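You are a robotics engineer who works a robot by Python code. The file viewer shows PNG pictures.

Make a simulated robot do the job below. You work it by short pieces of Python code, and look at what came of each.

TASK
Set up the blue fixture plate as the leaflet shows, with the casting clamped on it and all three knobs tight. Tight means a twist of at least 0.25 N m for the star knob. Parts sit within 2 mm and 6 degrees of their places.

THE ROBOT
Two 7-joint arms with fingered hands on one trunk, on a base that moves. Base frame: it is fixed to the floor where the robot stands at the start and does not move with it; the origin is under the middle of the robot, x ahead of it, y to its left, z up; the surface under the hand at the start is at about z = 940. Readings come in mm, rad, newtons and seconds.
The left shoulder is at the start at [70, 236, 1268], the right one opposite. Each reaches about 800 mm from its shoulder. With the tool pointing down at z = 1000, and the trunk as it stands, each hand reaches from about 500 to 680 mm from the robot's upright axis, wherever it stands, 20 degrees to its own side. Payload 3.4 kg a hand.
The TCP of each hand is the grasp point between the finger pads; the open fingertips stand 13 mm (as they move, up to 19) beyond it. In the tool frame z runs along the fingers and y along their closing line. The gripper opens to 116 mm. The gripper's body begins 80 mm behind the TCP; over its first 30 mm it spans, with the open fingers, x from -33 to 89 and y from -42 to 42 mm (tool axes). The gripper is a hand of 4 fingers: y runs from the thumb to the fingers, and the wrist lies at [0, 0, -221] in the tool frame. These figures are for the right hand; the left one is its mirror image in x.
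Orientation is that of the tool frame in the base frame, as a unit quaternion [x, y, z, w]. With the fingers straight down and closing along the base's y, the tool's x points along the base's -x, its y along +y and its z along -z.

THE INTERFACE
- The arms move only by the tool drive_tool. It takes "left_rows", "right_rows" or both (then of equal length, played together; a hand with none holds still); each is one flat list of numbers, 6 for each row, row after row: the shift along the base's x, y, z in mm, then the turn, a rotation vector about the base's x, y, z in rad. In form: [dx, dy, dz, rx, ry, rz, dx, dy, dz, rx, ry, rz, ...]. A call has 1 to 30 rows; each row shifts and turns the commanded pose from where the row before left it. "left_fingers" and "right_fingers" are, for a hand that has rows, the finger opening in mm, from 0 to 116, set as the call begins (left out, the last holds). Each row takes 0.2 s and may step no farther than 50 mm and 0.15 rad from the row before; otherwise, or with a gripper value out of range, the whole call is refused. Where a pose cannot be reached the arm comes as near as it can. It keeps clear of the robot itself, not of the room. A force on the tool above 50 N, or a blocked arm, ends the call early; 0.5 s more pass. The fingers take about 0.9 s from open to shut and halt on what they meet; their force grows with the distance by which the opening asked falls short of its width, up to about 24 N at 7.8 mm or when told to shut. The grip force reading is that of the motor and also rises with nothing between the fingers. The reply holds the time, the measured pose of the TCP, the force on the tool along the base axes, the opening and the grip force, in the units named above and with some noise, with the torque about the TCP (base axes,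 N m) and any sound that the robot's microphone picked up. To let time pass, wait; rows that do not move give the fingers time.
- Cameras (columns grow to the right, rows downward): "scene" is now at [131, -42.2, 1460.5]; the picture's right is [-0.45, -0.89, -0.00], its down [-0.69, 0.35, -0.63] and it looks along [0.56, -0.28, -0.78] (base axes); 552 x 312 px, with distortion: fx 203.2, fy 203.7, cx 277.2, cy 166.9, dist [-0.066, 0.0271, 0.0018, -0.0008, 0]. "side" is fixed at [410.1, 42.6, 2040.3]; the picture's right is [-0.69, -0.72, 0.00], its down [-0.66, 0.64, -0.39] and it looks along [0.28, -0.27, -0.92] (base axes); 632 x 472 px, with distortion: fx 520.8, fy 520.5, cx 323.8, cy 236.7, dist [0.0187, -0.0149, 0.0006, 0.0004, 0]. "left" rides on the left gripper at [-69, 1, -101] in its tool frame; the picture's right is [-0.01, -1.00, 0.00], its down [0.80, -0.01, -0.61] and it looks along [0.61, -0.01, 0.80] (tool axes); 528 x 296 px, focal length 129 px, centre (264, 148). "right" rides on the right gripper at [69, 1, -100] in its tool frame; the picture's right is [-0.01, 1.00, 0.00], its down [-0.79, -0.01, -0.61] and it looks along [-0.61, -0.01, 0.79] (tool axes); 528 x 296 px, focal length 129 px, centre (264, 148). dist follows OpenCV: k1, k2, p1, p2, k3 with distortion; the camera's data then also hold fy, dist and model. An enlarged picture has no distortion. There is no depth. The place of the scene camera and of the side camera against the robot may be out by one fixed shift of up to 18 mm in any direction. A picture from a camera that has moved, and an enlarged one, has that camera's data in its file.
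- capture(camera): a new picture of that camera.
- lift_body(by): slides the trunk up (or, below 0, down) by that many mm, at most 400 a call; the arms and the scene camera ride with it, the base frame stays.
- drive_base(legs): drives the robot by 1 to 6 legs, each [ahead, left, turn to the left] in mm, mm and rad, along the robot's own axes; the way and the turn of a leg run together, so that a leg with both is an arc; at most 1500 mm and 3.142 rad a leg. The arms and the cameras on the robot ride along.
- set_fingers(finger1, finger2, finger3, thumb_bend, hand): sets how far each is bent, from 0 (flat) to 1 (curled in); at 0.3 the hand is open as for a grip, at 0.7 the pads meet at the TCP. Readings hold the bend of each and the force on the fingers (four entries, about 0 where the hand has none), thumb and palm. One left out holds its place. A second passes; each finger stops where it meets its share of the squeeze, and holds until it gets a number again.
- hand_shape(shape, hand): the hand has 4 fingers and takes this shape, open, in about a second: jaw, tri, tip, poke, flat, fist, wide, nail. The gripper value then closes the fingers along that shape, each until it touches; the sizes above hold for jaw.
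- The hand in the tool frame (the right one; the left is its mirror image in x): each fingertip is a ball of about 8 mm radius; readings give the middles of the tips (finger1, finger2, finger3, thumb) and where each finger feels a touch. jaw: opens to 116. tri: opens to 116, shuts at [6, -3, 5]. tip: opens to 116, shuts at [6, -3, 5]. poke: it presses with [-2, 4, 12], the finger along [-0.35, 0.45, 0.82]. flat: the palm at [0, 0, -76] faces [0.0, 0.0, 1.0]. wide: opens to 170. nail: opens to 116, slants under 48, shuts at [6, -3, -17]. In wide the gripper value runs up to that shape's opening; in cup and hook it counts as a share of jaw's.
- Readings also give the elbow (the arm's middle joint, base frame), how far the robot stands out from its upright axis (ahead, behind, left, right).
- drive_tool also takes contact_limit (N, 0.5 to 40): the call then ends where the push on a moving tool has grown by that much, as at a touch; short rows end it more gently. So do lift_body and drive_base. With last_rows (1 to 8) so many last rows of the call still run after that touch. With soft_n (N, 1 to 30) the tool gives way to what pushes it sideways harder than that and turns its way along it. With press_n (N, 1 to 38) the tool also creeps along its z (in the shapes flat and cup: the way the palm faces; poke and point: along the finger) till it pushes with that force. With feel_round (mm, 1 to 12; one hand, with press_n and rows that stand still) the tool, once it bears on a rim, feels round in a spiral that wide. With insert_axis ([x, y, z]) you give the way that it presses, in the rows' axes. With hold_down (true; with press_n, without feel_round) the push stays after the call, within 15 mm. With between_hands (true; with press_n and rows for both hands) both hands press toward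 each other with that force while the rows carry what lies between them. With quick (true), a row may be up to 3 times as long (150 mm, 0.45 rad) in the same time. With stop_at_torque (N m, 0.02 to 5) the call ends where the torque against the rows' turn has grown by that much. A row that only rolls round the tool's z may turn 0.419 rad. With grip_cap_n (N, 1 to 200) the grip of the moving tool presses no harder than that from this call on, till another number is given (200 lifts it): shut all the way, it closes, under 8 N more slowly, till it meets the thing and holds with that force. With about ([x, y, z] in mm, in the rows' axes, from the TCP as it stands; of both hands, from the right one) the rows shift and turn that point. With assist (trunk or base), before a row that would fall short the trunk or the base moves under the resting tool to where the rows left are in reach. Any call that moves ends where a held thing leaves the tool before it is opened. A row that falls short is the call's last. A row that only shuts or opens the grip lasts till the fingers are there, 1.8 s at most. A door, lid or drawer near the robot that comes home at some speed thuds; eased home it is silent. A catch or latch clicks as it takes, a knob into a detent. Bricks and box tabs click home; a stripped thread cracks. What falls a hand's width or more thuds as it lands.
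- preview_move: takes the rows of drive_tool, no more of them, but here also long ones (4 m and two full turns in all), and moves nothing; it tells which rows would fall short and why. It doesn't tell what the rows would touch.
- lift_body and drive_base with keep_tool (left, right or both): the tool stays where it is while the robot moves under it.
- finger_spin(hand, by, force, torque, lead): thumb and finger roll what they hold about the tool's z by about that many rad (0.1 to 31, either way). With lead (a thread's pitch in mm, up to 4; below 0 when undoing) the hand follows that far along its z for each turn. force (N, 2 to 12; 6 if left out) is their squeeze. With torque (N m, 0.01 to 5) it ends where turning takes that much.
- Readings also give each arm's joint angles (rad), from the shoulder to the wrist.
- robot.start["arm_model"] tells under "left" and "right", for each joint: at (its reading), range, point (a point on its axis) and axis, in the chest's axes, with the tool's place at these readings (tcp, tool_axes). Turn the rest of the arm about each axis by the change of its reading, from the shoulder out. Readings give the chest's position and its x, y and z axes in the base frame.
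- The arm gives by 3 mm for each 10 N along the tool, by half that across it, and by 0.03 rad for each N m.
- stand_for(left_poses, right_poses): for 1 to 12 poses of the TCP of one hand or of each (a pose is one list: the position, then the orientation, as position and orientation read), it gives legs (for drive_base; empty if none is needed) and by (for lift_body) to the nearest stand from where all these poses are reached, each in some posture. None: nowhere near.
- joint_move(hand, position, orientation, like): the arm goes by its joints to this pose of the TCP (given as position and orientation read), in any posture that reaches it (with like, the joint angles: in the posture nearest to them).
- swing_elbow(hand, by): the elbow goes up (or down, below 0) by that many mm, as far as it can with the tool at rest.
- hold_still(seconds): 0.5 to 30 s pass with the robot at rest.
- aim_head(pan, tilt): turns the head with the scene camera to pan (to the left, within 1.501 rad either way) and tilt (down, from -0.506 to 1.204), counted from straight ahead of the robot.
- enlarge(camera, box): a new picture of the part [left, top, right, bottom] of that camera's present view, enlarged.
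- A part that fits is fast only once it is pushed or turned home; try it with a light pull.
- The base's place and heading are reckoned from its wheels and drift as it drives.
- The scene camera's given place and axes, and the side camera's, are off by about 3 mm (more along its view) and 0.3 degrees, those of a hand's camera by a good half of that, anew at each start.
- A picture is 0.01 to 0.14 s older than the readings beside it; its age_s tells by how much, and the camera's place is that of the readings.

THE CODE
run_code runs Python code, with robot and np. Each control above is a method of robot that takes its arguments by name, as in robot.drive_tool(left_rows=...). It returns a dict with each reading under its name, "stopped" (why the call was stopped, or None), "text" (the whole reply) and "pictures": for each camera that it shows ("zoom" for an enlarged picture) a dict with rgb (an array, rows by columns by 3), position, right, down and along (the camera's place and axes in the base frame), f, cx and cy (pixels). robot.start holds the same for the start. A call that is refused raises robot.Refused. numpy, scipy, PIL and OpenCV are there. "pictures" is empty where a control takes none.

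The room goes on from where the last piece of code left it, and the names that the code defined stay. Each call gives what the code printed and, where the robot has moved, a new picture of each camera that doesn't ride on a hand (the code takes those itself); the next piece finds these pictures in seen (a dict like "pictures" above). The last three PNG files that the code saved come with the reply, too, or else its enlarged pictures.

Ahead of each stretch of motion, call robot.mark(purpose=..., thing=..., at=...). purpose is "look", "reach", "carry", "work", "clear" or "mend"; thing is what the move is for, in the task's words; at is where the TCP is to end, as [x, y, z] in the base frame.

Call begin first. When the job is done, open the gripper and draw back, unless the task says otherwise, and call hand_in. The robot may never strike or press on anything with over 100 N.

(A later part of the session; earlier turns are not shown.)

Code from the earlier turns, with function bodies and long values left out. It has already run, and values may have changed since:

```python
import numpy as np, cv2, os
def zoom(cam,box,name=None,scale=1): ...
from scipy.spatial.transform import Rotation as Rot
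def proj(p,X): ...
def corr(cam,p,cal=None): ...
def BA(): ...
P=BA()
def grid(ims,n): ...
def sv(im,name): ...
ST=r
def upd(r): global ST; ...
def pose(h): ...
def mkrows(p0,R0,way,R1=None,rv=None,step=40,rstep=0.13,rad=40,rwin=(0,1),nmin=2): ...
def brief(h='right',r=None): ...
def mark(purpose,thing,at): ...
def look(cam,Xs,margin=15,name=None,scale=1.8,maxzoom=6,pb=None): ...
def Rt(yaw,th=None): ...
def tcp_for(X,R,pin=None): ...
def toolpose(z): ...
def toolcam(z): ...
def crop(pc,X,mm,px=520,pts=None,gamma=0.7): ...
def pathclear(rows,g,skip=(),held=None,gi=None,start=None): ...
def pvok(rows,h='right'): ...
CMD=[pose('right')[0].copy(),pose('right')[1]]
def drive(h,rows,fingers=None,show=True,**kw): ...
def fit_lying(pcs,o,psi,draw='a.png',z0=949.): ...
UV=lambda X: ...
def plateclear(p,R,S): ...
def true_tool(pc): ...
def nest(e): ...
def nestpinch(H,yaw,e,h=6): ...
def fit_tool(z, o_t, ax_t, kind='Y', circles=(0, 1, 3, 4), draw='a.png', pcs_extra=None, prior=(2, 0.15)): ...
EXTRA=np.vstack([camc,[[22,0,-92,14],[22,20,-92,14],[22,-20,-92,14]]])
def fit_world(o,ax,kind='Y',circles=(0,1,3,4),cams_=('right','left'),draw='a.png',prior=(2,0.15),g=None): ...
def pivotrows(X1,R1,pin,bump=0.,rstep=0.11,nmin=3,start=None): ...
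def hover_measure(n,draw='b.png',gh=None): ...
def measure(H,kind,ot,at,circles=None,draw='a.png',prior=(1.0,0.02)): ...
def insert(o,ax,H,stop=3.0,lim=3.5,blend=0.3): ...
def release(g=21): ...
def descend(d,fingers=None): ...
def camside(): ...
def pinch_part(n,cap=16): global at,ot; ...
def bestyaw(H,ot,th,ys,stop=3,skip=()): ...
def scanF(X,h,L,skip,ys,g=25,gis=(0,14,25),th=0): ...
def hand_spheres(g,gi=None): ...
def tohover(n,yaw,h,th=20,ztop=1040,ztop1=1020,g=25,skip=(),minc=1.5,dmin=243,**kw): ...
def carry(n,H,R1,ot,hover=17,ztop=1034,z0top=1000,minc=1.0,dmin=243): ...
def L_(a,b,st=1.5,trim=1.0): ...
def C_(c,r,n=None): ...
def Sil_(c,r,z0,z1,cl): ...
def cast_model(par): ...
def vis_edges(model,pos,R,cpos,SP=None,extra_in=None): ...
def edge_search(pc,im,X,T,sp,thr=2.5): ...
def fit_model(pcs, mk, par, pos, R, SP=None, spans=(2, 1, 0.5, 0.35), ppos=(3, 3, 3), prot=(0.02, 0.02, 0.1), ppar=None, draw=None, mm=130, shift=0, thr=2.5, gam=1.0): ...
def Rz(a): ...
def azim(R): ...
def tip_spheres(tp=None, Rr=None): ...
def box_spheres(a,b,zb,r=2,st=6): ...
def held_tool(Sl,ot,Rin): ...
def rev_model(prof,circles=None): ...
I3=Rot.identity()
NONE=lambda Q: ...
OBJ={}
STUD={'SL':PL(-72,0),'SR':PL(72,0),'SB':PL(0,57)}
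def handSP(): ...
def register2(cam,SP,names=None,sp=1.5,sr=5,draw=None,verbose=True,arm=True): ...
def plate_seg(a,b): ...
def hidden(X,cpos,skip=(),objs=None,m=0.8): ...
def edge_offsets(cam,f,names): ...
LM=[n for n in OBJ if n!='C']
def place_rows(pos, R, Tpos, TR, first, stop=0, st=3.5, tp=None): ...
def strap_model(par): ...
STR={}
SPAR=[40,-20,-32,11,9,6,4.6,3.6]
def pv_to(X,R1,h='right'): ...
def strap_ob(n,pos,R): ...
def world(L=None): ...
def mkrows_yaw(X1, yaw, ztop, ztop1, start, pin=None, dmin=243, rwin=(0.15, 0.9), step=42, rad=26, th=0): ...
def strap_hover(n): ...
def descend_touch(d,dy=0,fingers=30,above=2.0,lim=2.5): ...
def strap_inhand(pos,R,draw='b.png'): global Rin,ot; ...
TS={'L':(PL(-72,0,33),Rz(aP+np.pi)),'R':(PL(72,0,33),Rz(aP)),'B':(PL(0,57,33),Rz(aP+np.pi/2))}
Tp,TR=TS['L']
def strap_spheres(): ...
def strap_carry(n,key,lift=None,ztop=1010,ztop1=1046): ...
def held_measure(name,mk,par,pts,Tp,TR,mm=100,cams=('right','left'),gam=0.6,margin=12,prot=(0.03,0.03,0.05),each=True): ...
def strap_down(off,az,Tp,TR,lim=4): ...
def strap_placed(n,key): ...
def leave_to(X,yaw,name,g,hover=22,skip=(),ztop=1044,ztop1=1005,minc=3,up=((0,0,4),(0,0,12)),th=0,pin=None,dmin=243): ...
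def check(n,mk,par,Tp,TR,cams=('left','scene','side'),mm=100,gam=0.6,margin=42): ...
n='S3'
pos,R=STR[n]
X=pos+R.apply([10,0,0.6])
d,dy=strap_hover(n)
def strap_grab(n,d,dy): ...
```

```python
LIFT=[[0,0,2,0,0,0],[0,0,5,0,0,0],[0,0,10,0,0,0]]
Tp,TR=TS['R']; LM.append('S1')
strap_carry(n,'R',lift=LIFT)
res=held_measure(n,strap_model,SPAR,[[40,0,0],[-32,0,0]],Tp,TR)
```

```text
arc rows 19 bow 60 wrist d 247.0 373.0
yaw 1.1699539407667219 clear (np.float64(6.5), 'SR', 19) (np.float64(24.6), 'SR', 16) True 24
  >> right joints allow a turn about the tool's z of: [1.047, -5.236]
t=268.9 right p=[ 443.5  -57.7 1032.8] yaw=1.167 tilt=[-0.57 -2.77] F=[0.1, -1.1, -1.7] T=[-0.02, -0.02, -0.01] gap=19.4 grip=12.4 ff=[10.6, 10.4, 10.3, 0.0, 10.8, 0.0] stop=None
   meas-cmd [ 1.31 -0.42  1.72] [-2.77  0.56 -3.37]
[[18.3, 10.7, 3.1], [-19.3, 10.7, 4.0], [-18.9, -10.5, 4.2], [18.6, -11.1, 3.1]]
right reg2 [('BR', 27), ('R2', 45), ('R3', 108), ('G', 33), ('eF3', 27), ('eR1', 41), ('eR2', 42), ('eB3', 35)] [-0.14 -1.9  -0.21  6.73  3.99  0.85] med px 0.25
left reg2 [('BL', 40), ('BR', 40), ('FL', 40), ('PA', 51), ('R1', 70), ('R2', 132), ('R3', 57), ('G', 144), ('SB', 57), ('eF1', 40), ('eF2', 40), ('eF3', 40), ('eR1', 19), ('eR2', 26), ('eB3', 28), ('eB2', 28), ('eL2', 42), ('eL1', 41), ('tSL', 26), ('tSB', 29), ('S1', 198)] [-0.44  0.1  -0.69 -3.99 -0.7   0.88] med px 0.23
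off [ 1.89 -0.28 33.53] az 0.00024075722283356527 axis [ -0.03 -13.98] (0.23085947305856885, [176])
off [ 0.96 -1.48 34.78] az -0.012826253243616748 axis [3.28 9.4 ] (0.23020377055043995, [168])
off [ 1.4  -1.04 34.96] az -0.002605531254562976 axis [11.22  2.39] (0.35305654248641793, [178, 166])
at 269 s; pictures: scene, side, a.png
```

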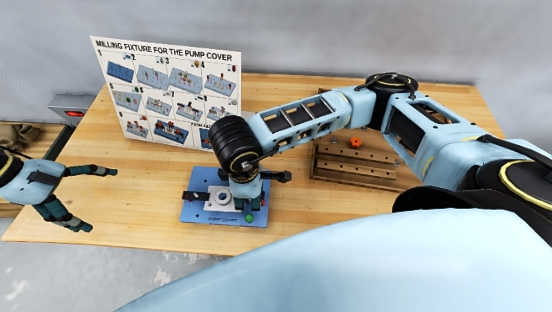

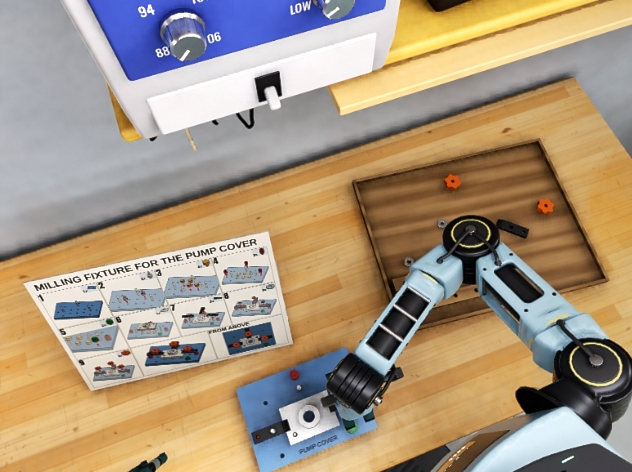

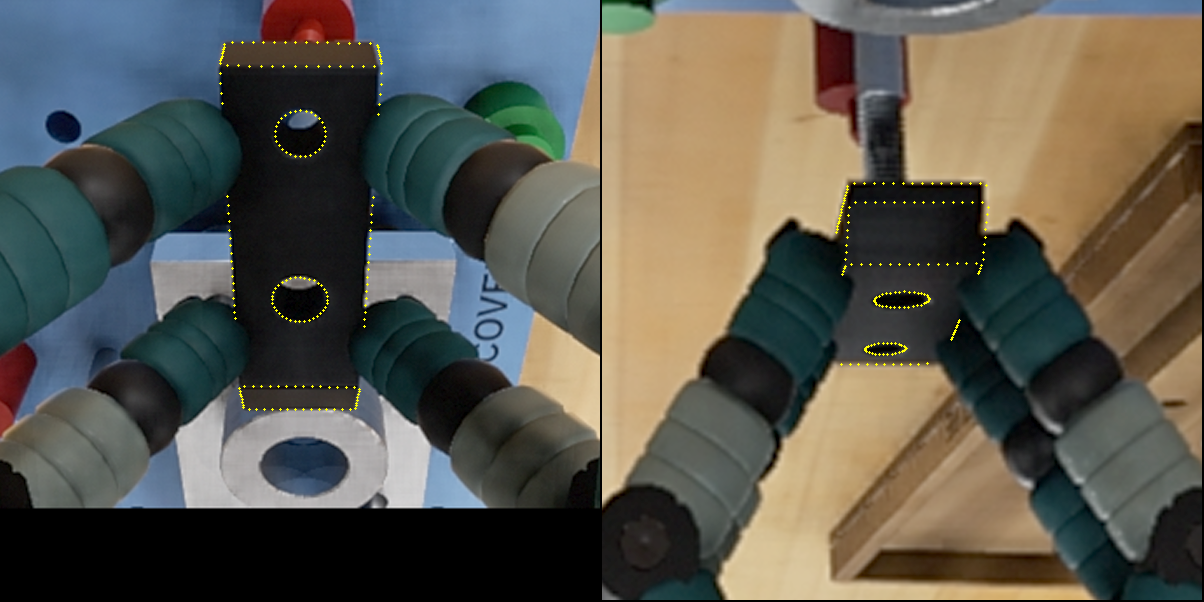

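```python
r=strap_down([1.4,-0.9,34.6],-0.002,Tp,TR)
res=held_measure(n,strap_model,SPAR,[[40,0,0],[-32,0,0]],Tp,TR,each=False)
```

```text
>> right joints allow a turn about the tool's z of: [1.047, -5.236]
t=271.5 right p=[441.7 -57.7 997.2] yaw=1.167 tilt=[-0.57 -2.77] F=[1.3, -0.6, -0.1] T=[0.03, -0.01, -0.04] gap=19.4 grip=12.1 ff=[10.8, 10.4, 11.3, 0.1, 11.4, 0.0] stop=None
   meas-cmd [ 0.9  -1.31  0.72] [-2.77  0.56 -5.37]
moved [ -1.8   0.  -35.6] asked [ -1.38   0.89 -34.6 ] [[19.4, 10.3, 4.4], [-19.4, 11.0, 3.7], [-18.8, -10.9, 3.6], [17.8, -10.9, 3.7]]
right reg2 [('R3', 40), ('eF3', 21), ('eR1', 41), ('eR2', 42), ('eB3', 28), ('tSR', 16)] [ 0.17 -1.25 -1.15  7.15  0.82 -0.3 ] med px 0.18
left reg2 [('BL', 40), ('BR', 40), ('FL', 40), ('PA', 52), ('R1', 70), ('R2', 135), ('G', 143), ('SB', 58), ('eF1', 40), ('eF2', 40), ('eF3', 40), ('eR1', 18), ('eR2', 26), ('eB3', 28), ('eB2', 28), ('eL2', 42), ('eL1', 41), ('tSL', 28), ('tSR', 28), ('tSB', 30), ('S1', 201)] [-0.53  0.03 -0.65 -3.67 -0.94  0.86] med px 0.25
off [-0.74 -0.36  1.05] az -0.00017547437597187354 axis [ 4.84 -1.9 ] (0.38012459859888403, [164, 96])
at 272 s; pictures: scene, side, a.png
```

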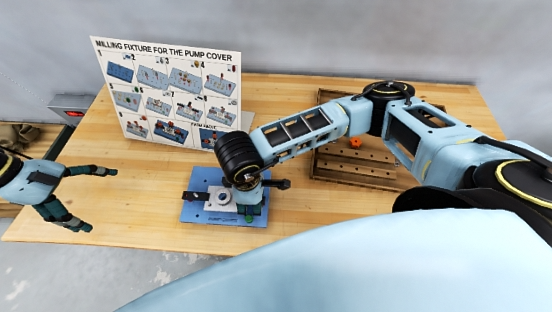

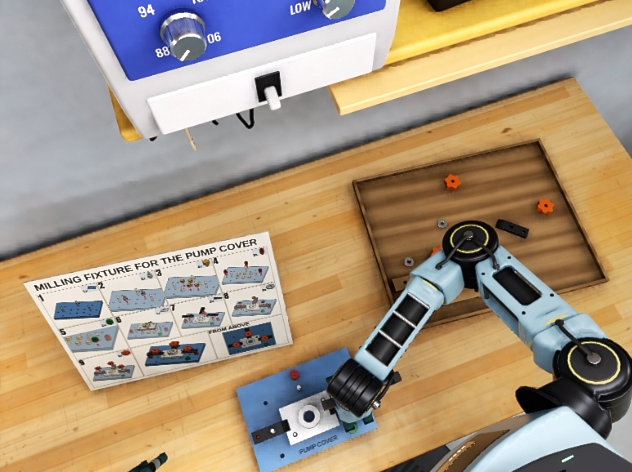

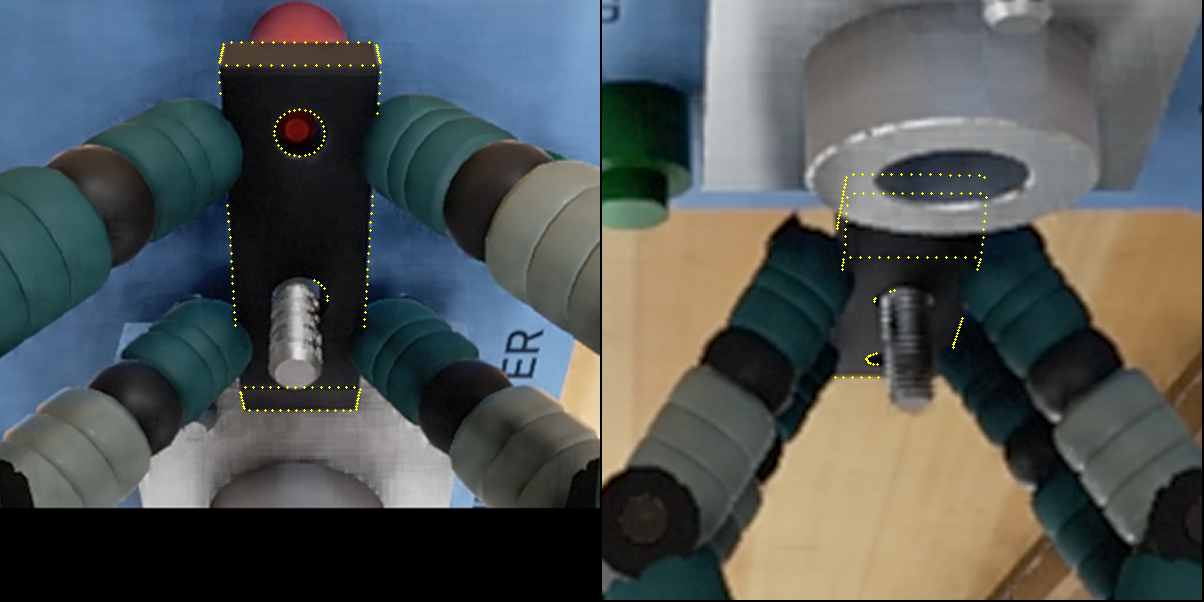

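```python
release(32); strap_placed(n,'R'); nprev=n
n='S2'; pos,R=STR[n]; X=pos+R.apply([10,0,0.6])
leave_to(X,azim(R)+np.pi,'strap',32,skip=(n,))
check(nprev,strap_model,SPAR,*TS['R'],cams=('scene','side')); LM.append(nprev)
d,dy=strap_hover(n)
```

```text
>> right joints allow a turn about the tool's z of: [1.047, -5.236]
t=272.8 right p=[441.4 -57.4 997. ] yaw=1.167 tilt=[-0.57 -2.77] F=[0.3, -0.1, 0.7] T=[-0.04, 0.02, -0.01] gap=32.0 grip=0.1 ff=[0.0, 0.0, 0.0, 0.1, 0.1, 0.1] stop=None
   meas-cmd [ 0.6  -1.01  0.52] [-2.77  0.56 -5.37]
None
arc rows 17 bow 10 wrist d 245.0 418.0
clear (np.float64(13.5), 'SR', 0) True 20
  >> right joints allow a turn about the tool's z of: [1.92, -4.014]
t=278.0 right p=[ 445.  -604.7  982.5] yaw=0.392 tilt=[-4.31  1.18] F=[0.2, 0.6, -0.3] T=[-0.01, 0.03, 0.02] gap=32.0 grip=0.1 ff=[0.0, 0.0, 0.0, 0.1, 0.0, 0.1] stop=None
   meas-cmd [-0.11  0.85  0.19] [1.18 4.31 0.92]
S3 off [-0.68 -0.13  0.27] az -0.004681027547117189 axis [-16.01   9.83] (0.27107346019705936, [236, 247])
S2 off map [ 0.5   0.36 -0.78] daz 0.00015194778764371364 (0.2203996400141735, [232]) delta [  0.06  -0.39 -22.4 ] dyaw 0.0034890577072821394 tool z [  -4.87    1.   -999.99]
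at 278 s; pictures: scene, side, a.png, b.png
```

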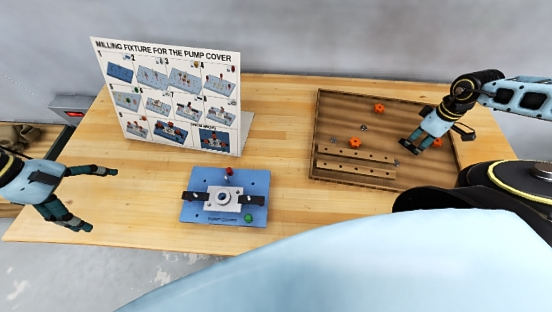

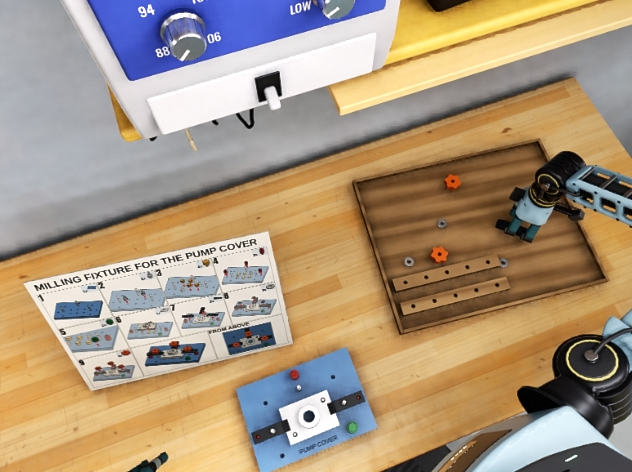

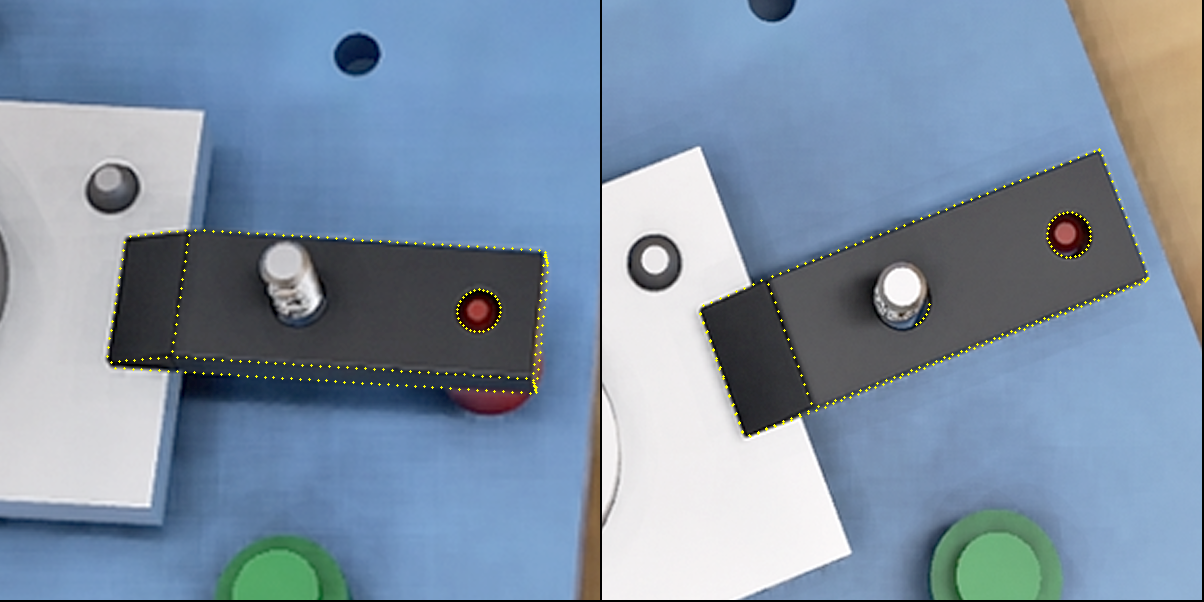

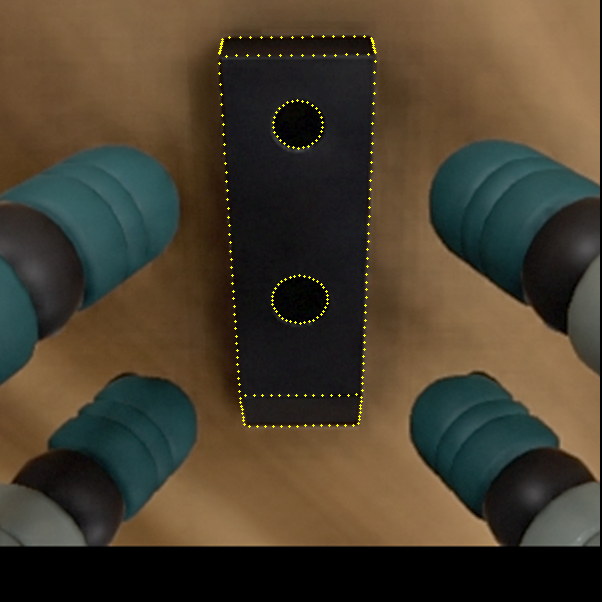

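```python
CUR=n; res=strap_grab(n,d,dy)
```

```text
>> right joints allow a turn about the tool's z of: [1.92, -4.014]
   meas-cmd [ 0.23 -0.17 -0.72] [ 1.18  4.31 -4.53]
  >> right joints allow a turn about the tool's z of: [1.92, -4.014]
t=280.0 right p=[ 445.5 -606.1  959. ] yaw=0.390 tilt=[-1.96 -0.39] F=[0.0, -0.1, 1.3] T=[-0.06, -0.02, 0.01] gap=32.0 grip=0.0 ff=[0.0, 0.0, 2.3, 0.0, 0.0, 0.0] stop=None
   (resync)
  >> right joints allow a turn about the tool's z of: [1.92, -4.014]
t=281.2 right p=[ 446.3 -605.4  959.7] yaw=0.392 tilt=[-4.31  1.18] F=[0.1, 1.7, 1.7] T=[0.05, -0.02, 0.03] gap=19.8 grip=11.8 ff=[10.9, 11.4, 9.7, 0.0, 10.6, 0.0] stop=None
   (resync)
[[19.1, 10.4, 4.5], [-18.4, 12.4, 5.2], [-18.6, -12.0, 4.5], [18.4, -11.0, 3.7]] [[18.6, 16.4, 3.9], [-19.7, 16.5, 4.0], [-19.2, -16.9, 4.1], [17.9, -15.6, 4.1]]
strap [ 456.48 -601.63  955.11] az -2.7587504314970084 axis [-17.05   7.94 999.82] in tool [-9.33 -0.25  4.28] (0.29664445985836585, [195])
at 281 s; pictures: scene, side, b.png
```

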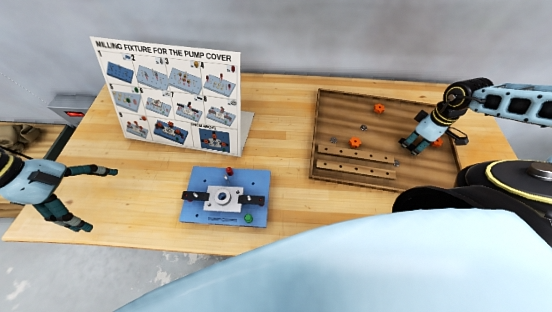

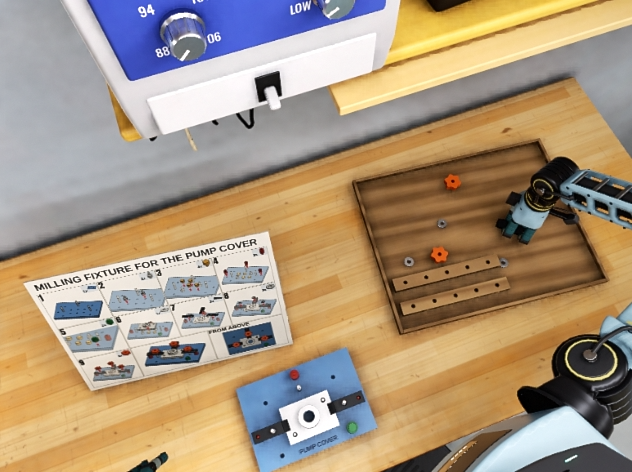

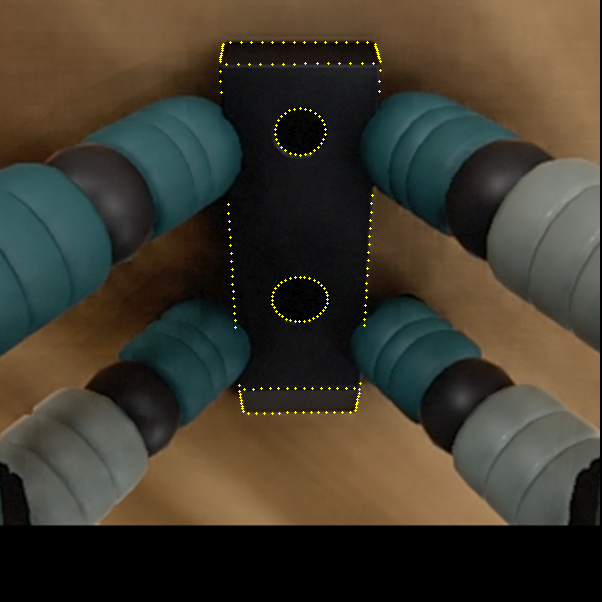

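```python
Tp,TR=TS['B']
strap_carry(n,'B',lift=LIFT)
res=held_measure(n,strap_model,SPAR,[[40,0,0],[-32,0,0]],Tp,TR)
```

```text
arc rows 25 bow 0 wrist d 286.0 421.0
yaw 2.7399792244270236 clear (np.float64(6.5), 'SB', 26) (np.float64(23.4), 'SB', 22) True 30
  >> right joints allow a turn about the tool's z of: [2.793, -3.316]
t=288.3 right p=[ 534.   -10.1 1030.1] yaw=2.743 tilt=[3.15 5.49] F=[0.3, -0.2, -2.1] T=[0.04, -0.01, -0.01] gap=19.6 grip=12.2 ff=[10.7, 10.6, 10.1, 0.1, 11.0, 0.1] stop=None
   meas-cmd [-0.84 -0.79 -0.73] [ 5.48 -3.16  2.9 ]
[[19.3, 11.0, 5.0], [-18.0, 9.9, 4.0], [-18.9, -12.0, 3.5], [17.8, -10.6, 4.5]]
right reg2 [('BL', 40), ('BR', 40), ('R2', 103), ('eF2', 20), ('eR2', 36), ('eB3', 40), ('eB2', 40), ('eL2', 38), ('S1', 24), ('S3', 23)] [ 2.   -1.3  -1.21  3.31  7.67  1.76] med px 0.20
left reg2 [('BL', 40), ('BR', 40), ('FL', 40), ('PA', 43), ('R1', 70), ('R2', 133), ('G', 142), ('SB', 58), ('eF1', 40), ('eF2', 40), ('eF3', 40), ('eR1', 19), ('eR2', 26), ('eB3', 28), ('eB2', 28), ('eL2', 42), ('eL1', 41), ('tSL', 29), ('tSR', 27), ('tSB', 15), ('S1', 224), ('S3', 152)] [-0.53  0.17 -0.57 -3.92 -1.39  0.97] med px 0.28
off [-0.18 -0.17 31.9 ] az -0.0040118634131918185 axis [ 19.76 -19.  ] (0.23952011652223426, [183])
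off [-0.31 -2.2  32.62] az -0.020881882293246612 axis [11.   -4.08] (0.16533365873048272, [124])
off [ 0.46 -0.53 33.17] az -0.0015331040972252907 axis [ 5.02 -8.52] (0.3746201119241911, [196, 121])
at 288 s; pictures: scene, side, a.png
```

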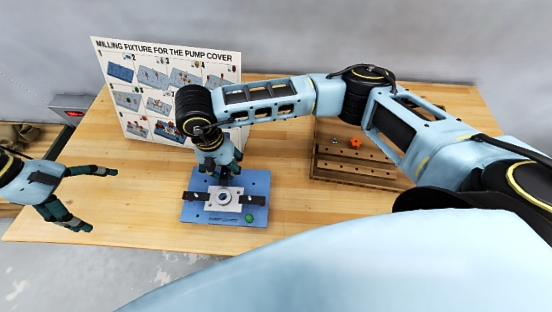

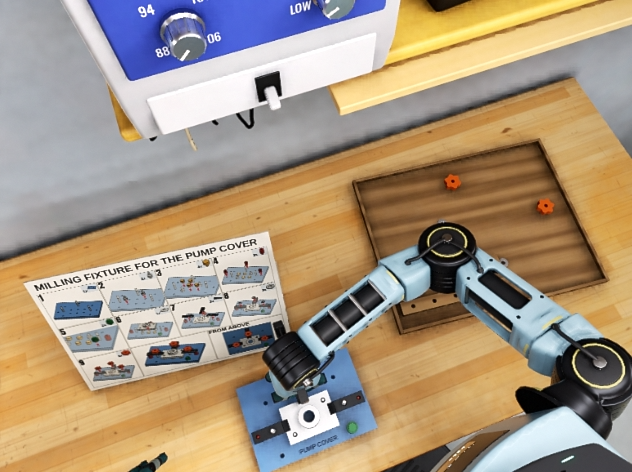

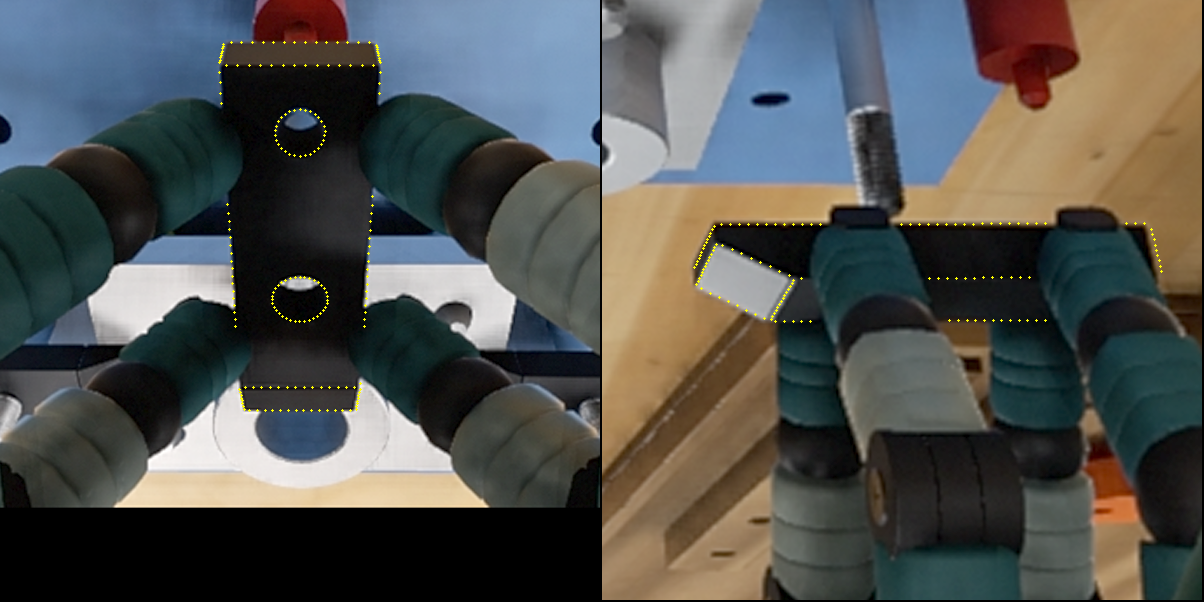

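```python
r=strap_down([0.35,-0.4,32.9],-0.002,Tp,TR)
res=held_measure(n,strap_model,SPAR,[[40,0,0],[-32,0,0]],Tp,TR,each=False)
ims=[]
for w in('W1','W2','W3','K1','K2','K3'):
    z_=corr('side',look('side',[P[w]],margin=30)); ims.append(crop(z_,P[w],70,px=400,gamma=0.6))
sv(grid(ims,3),'b.png')
```

```text
>> right joints allow a turn about the tool's z of: [2.967, -3.316]
t=290.7 right p=[533.3  -9.  997.9] yaw=2.743 tilt=[2.75 3.53] F=[0.0, 0.1, -1.4] T=[0.0, -0.02, -0.02] gap=19.6 grip=12.2 ff=[10.8, 10.8, 10.1, 0.1, 11.4, 0.1] stop=None
   meas-cmd [-1.19 -0.11 -0.03] [ 3.52 -2.75  0.9 ]
moved [ -0.7   1.1 -32.2] asked [ -0.34   0.42 -32.9 ] [[19.5, 11.4, 4.5], [-17.8, 9.6, 3.8], [-19.3, -11.8, 4.2], [17.3, -10.7, 4.2]]
right reg2 [('BL', 23), ('BR', 17), ('R2', 31), ('eR2', 32), ('eB3', 40), ('eB2', 40), ('eL2', 31), ('tSB', 24)] [ 2.07 -1.28 -0.66  1.6   5.3   1.49] med px 0.20
left reg2 [('BL', 40), ('FL', 40), ('PA', 44), ('R1', 70), ('R2', 62), ('G', 144), ('SB', 36), ('eF1', 40), ('eF2', 40), ('eF3', 40), ('eR1', 19), ('eB2', 28), ('eL2', 42), ('eL1', 41), ('tSL', 30), ('tSR', 27), ('S1', 225), ('S3', 150)] [-0.69  0.27 -0.64 -4.2  -1.43  1.34] med px 0.29
off [ 0.13 -0.1   0.82] az -0.0030378489228328753 axis [-1.27 -6.21] (0.2711845945799035, [158, 124])
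at 291 s; pictures: scene, side, a.png, b.png
```

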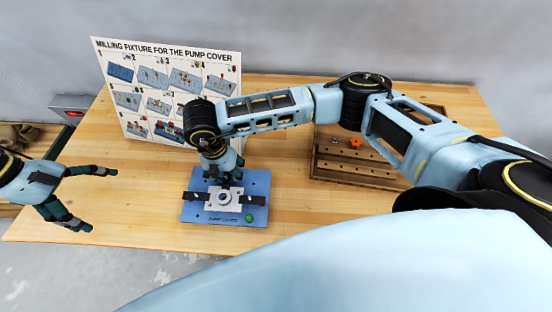

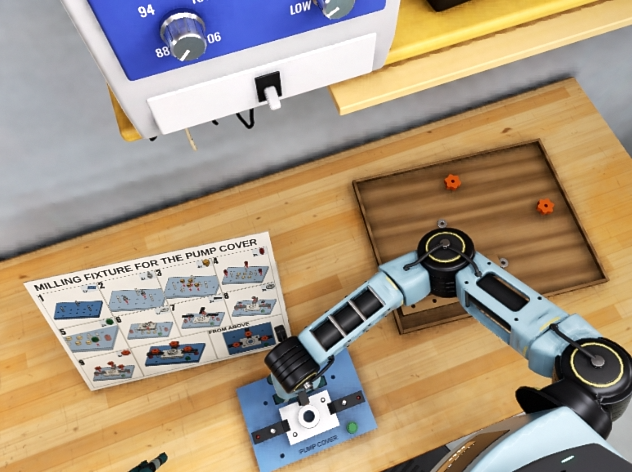

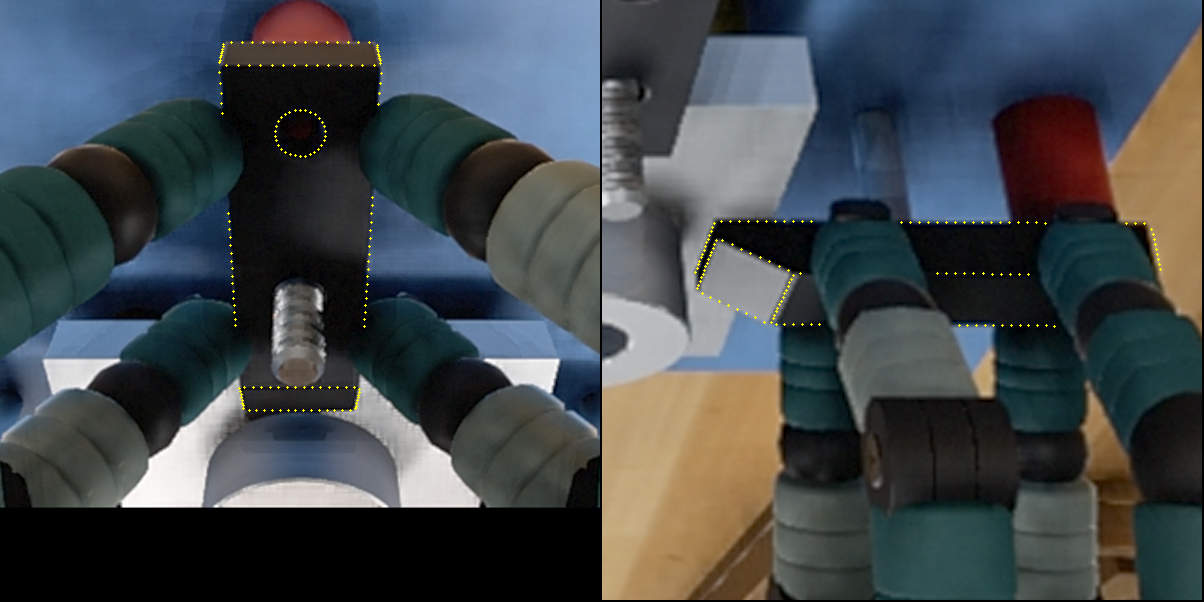

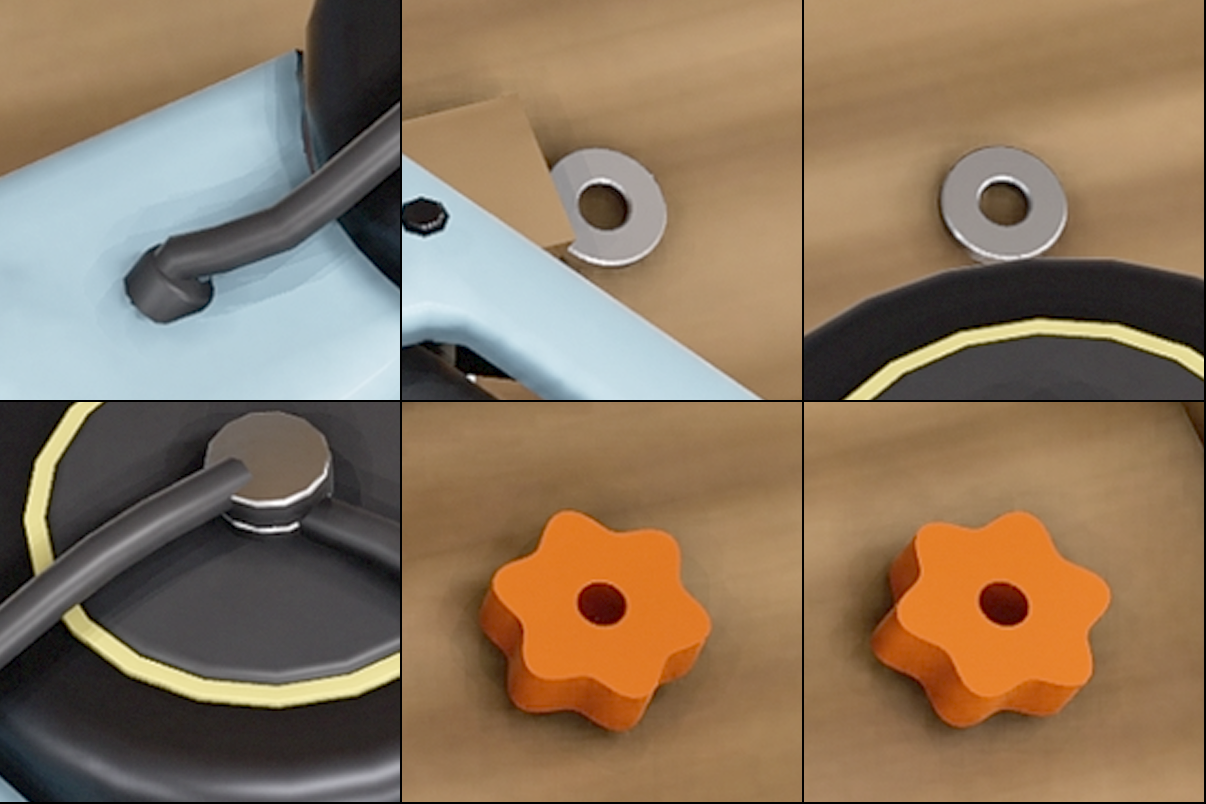

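```python
release(32); strap_placed(n,'B'); nprev=n
NEARP=np.array([18.8,-0.2,4.5]); PIN=NEARP.copy(); PAIR='near'
w='W3'; X=np.r_[P[w][:2],990.]
leave_to(X,1.6,'washer',32,hover=0,ztop=1044,ztop1=1000)
mark('reach','washer',tcp_for(np.r_[P[w][:2],933.5],CMD[1]))
r=upd(robot.hand_shape(shape='nail',hand='right')); brief(); print(ST['right_fingertips'],ST['right_bend'])
check(nprev,strap_model,SPAR,*TS['B']); LM.append(nprev)
```

```text
>> right joints allow a turn about the tool's z of: [2.967, -3.316]
t=291.9 right p=[533.3  -8.9 998.3] yaw=2.743 tilt=[3.15 5.49] F=[1.1, -1.0, 1.1] T=[0.02, 0.0, 0.0] gap=32.4 grip=0.0 ff=[0.1, 0.1, 0.0, 0.1, 0.1, 0.0] stop=None
   meas-cmd [-1.19 -0.01  0.37] [ 5.48 -3.15  0.9 ]
None
arc rows 15 bow 0 wrist d 344.0 422.0
clear (np.float64(15.2), 'SB', 0) True 18
  >> right joints allow a turn about the tool's z of: [2.618, -3.142]
t=296.8 right p=[ 569.9 -479.8  992.5] yaw=1.602 tilt=[-0.09  5.66] F=[0.3, 0.8, 0.2] T=[0.03, 0.0, -0.02] gap=32.7 grip=0.0 ff=[0.0, 0.0, 0.0, 0.1, 0.0, 0.0] stop=None
   meas-cmd [-0.99 -0.94 -2.  ] [5.66 0.08 1.91]
t=297.7 right p=[ 569.9 -479.8  993. ] yaw=1.602 tilt=[2.74 5.7 ] F=[-0.6, 0.0, 0.0] T=[0.0, 0.03, 0.02] gap=114.9 grip=0.0 ff=[0.0, 0.0, 0.0, 0.0, 0.0, 0.0] stop=None
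[[19.2, 65.1, 4.8], [-18.7, 63.3, 5.6], [-19.5, -64.0, 5.9], [17.3, -64.9, 5.0]] [0.31, 0.31, 0.31, 0.3]
S2 off [-0.17 -0.16  0.53] az -0.005514379136522862 axis [5.04 0.98] (0.22432955742348232, [223, 225, 296])
at 298 s; pictures: scene, side, a.png
```

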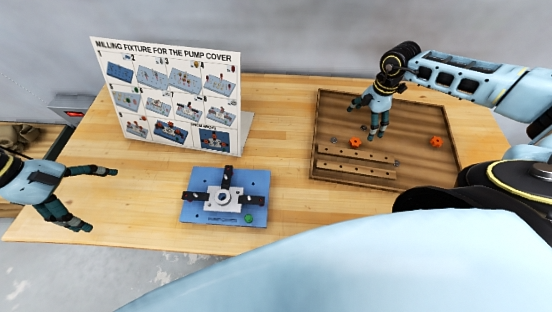

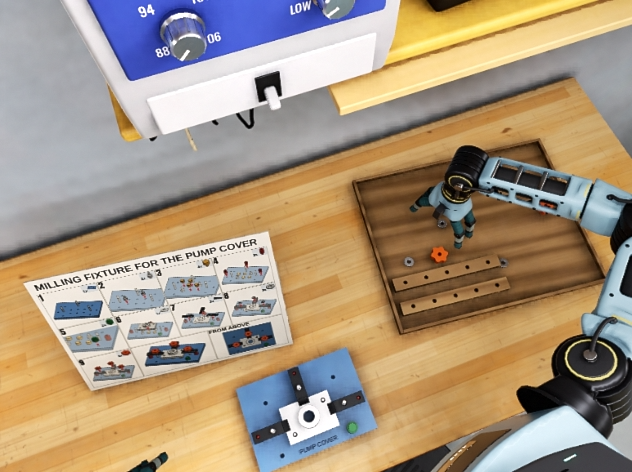

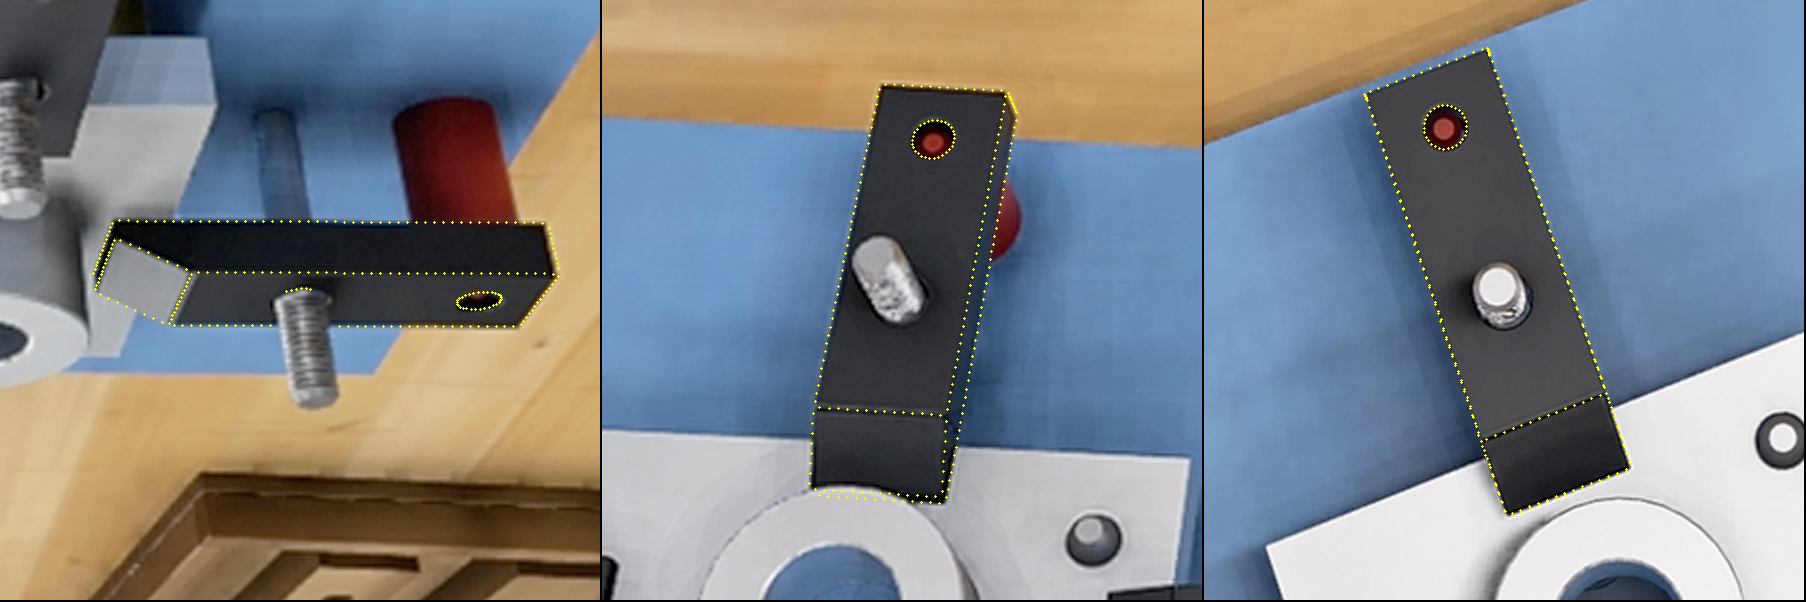

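```python
drive('right',[[0,0,-2,0,0,0],[0,0,-4,0,0,0],[0,0,-7,0,0,0],[0,0,-8,0,0,0],[0,0,-6,0,0,0],[0,0,-3,0,0,0]],fingers=32,grip_cap_n=5)
print(ST['right_fingertips'],ST['right_bend'])
tp,Rr=pose('right'); Tt=tp+Rr.apply(np.array(ST['right_fingertips']))
zoom('right',[130,40,400,220],'a.png',2)
look('scene',Tt,margin=45,name='b.png',scale=2)
look('left',Tt,margin=45,name='c.png',scale=2)
```

```text
>> right joints allow a turn about the tool's z of: [2.618, -3.142]
t=299.5 right p=[ 570.1 -479.1  963.3] yaw=1.602 tilt=[-0.09  5.66] F=[-0.3, 0.7, 0.2] T=[0.01, 0.0, -0.02] gap=30.4 grip=0.0 ff=[0.0, 0.1, 0.0, 0.0, 0.1, 0.1] stop=None
   meas-cmd [-0.79 -0.24 -1.2 ] [5.66 0.08 1.91]
[[19.8, 22.7, -18.4], [-19.7, 21.7, -18.2], [-19.1, -21.7, -18.1], [17.8, -23.0, -18.1]] [0.64, 0.64, 0.64, 0.48]
at 300 s; pictures: scene, side, a.png, b.png, c.png
```

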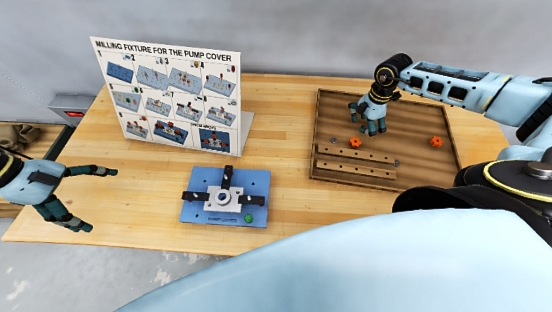

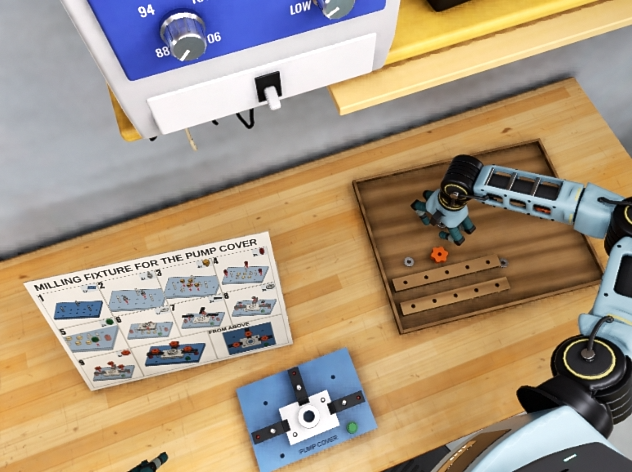

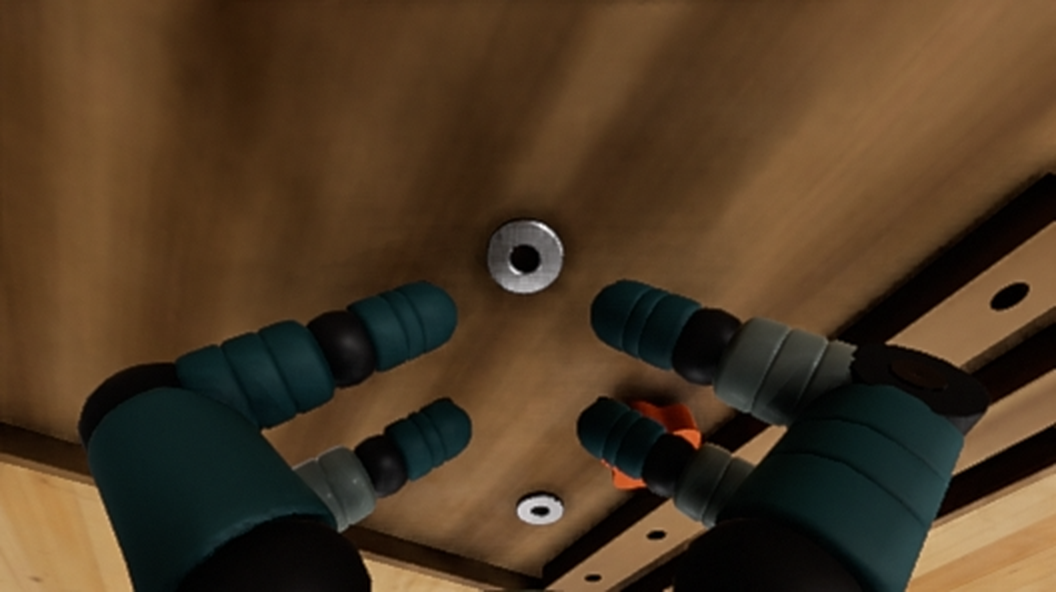

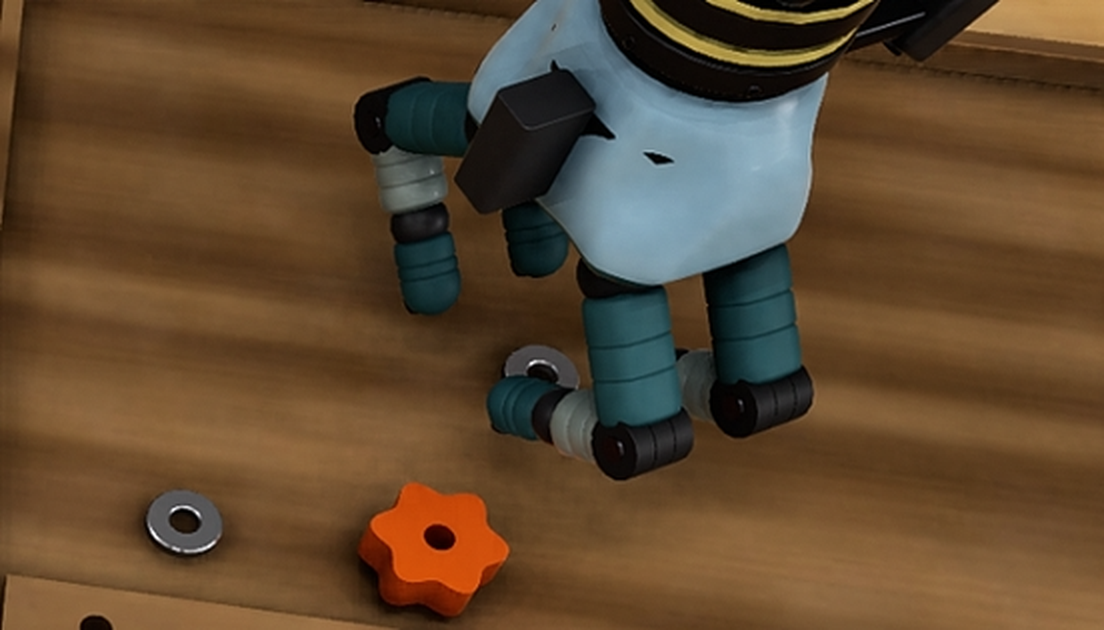

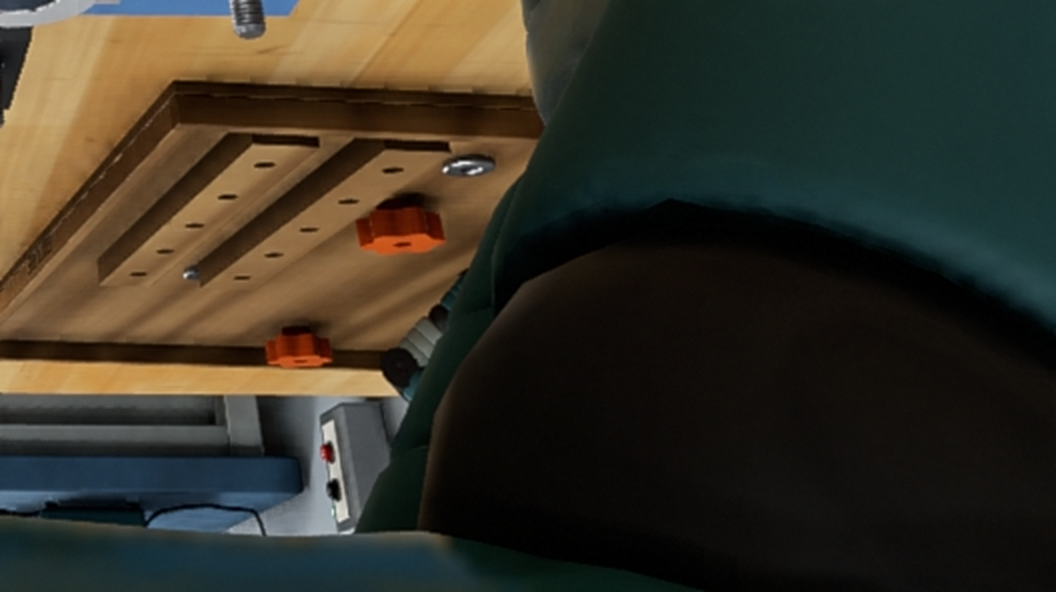

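```python
def washer_model(par):
    ro,ri,th=par
    def edges(cl): return np.vstack([C_([0,0,0],ro,60),C_([0,0,0],ri,36),C_([0,0,-th],ro,60),C_([0,0,-th],ri,36)])
    def inside(Q,m=0.1):
        rr=np.hypot(Q[:,0],Q[:,1]); return (rr<ro-m)&(rr>ri+m)&(Q[:,2]<-m)&(Q[:,2]>-th+m)
    return edges,inside
z=look('right',[P[w]],margin=15); pc=corr('right',z); tp,Rr=toolpose(z)
res=fit_model([pc],washer_model,[11,4.3,3],P[w]+[0,1,0],I3,spans=(3,2,1,0.5,0.3),ppos=(3,3,0.3),prot=(0.002,0.002,0.001),ppar=[1,0.5,1],draw='a.png',mm=34)
print(res[0],res[0]-P[w],res[2:5])
pb=toolcam(zoom('right',[130,60,400,240]))
Y,Z=np.meshgrid(np.arange(-85,85,0.15),np.arange(-75,0,0.15)); uv=(proj(pb,np.stack([19+0*Y,Y,Z],-1))-0.5).astype(np.float32)
im=cv2.remap(np.asarray(pb['rgb']).astype(np.uint8),uv[...,0],uv[...,1],cv2.INTER_CUBIC); im=(255*(im/255.)**0.5).astype(np.uint8)
for y in range(-80,81,10):
    for z_ in range(-70,0,10): cv2.circle(im,(int((y+85)/0.15),int((z_+75)/0.15)),2,(255,255,0),-1)
sv(im,'b.png')
```

```text
[ 570.83 -495.59  949.52] [-0.82  2.06  0.01] (array([11.04,  4.37, -0.  ]), 0.16788114570296103, [192])
at 300 s; pictures: a.png, b.png
```

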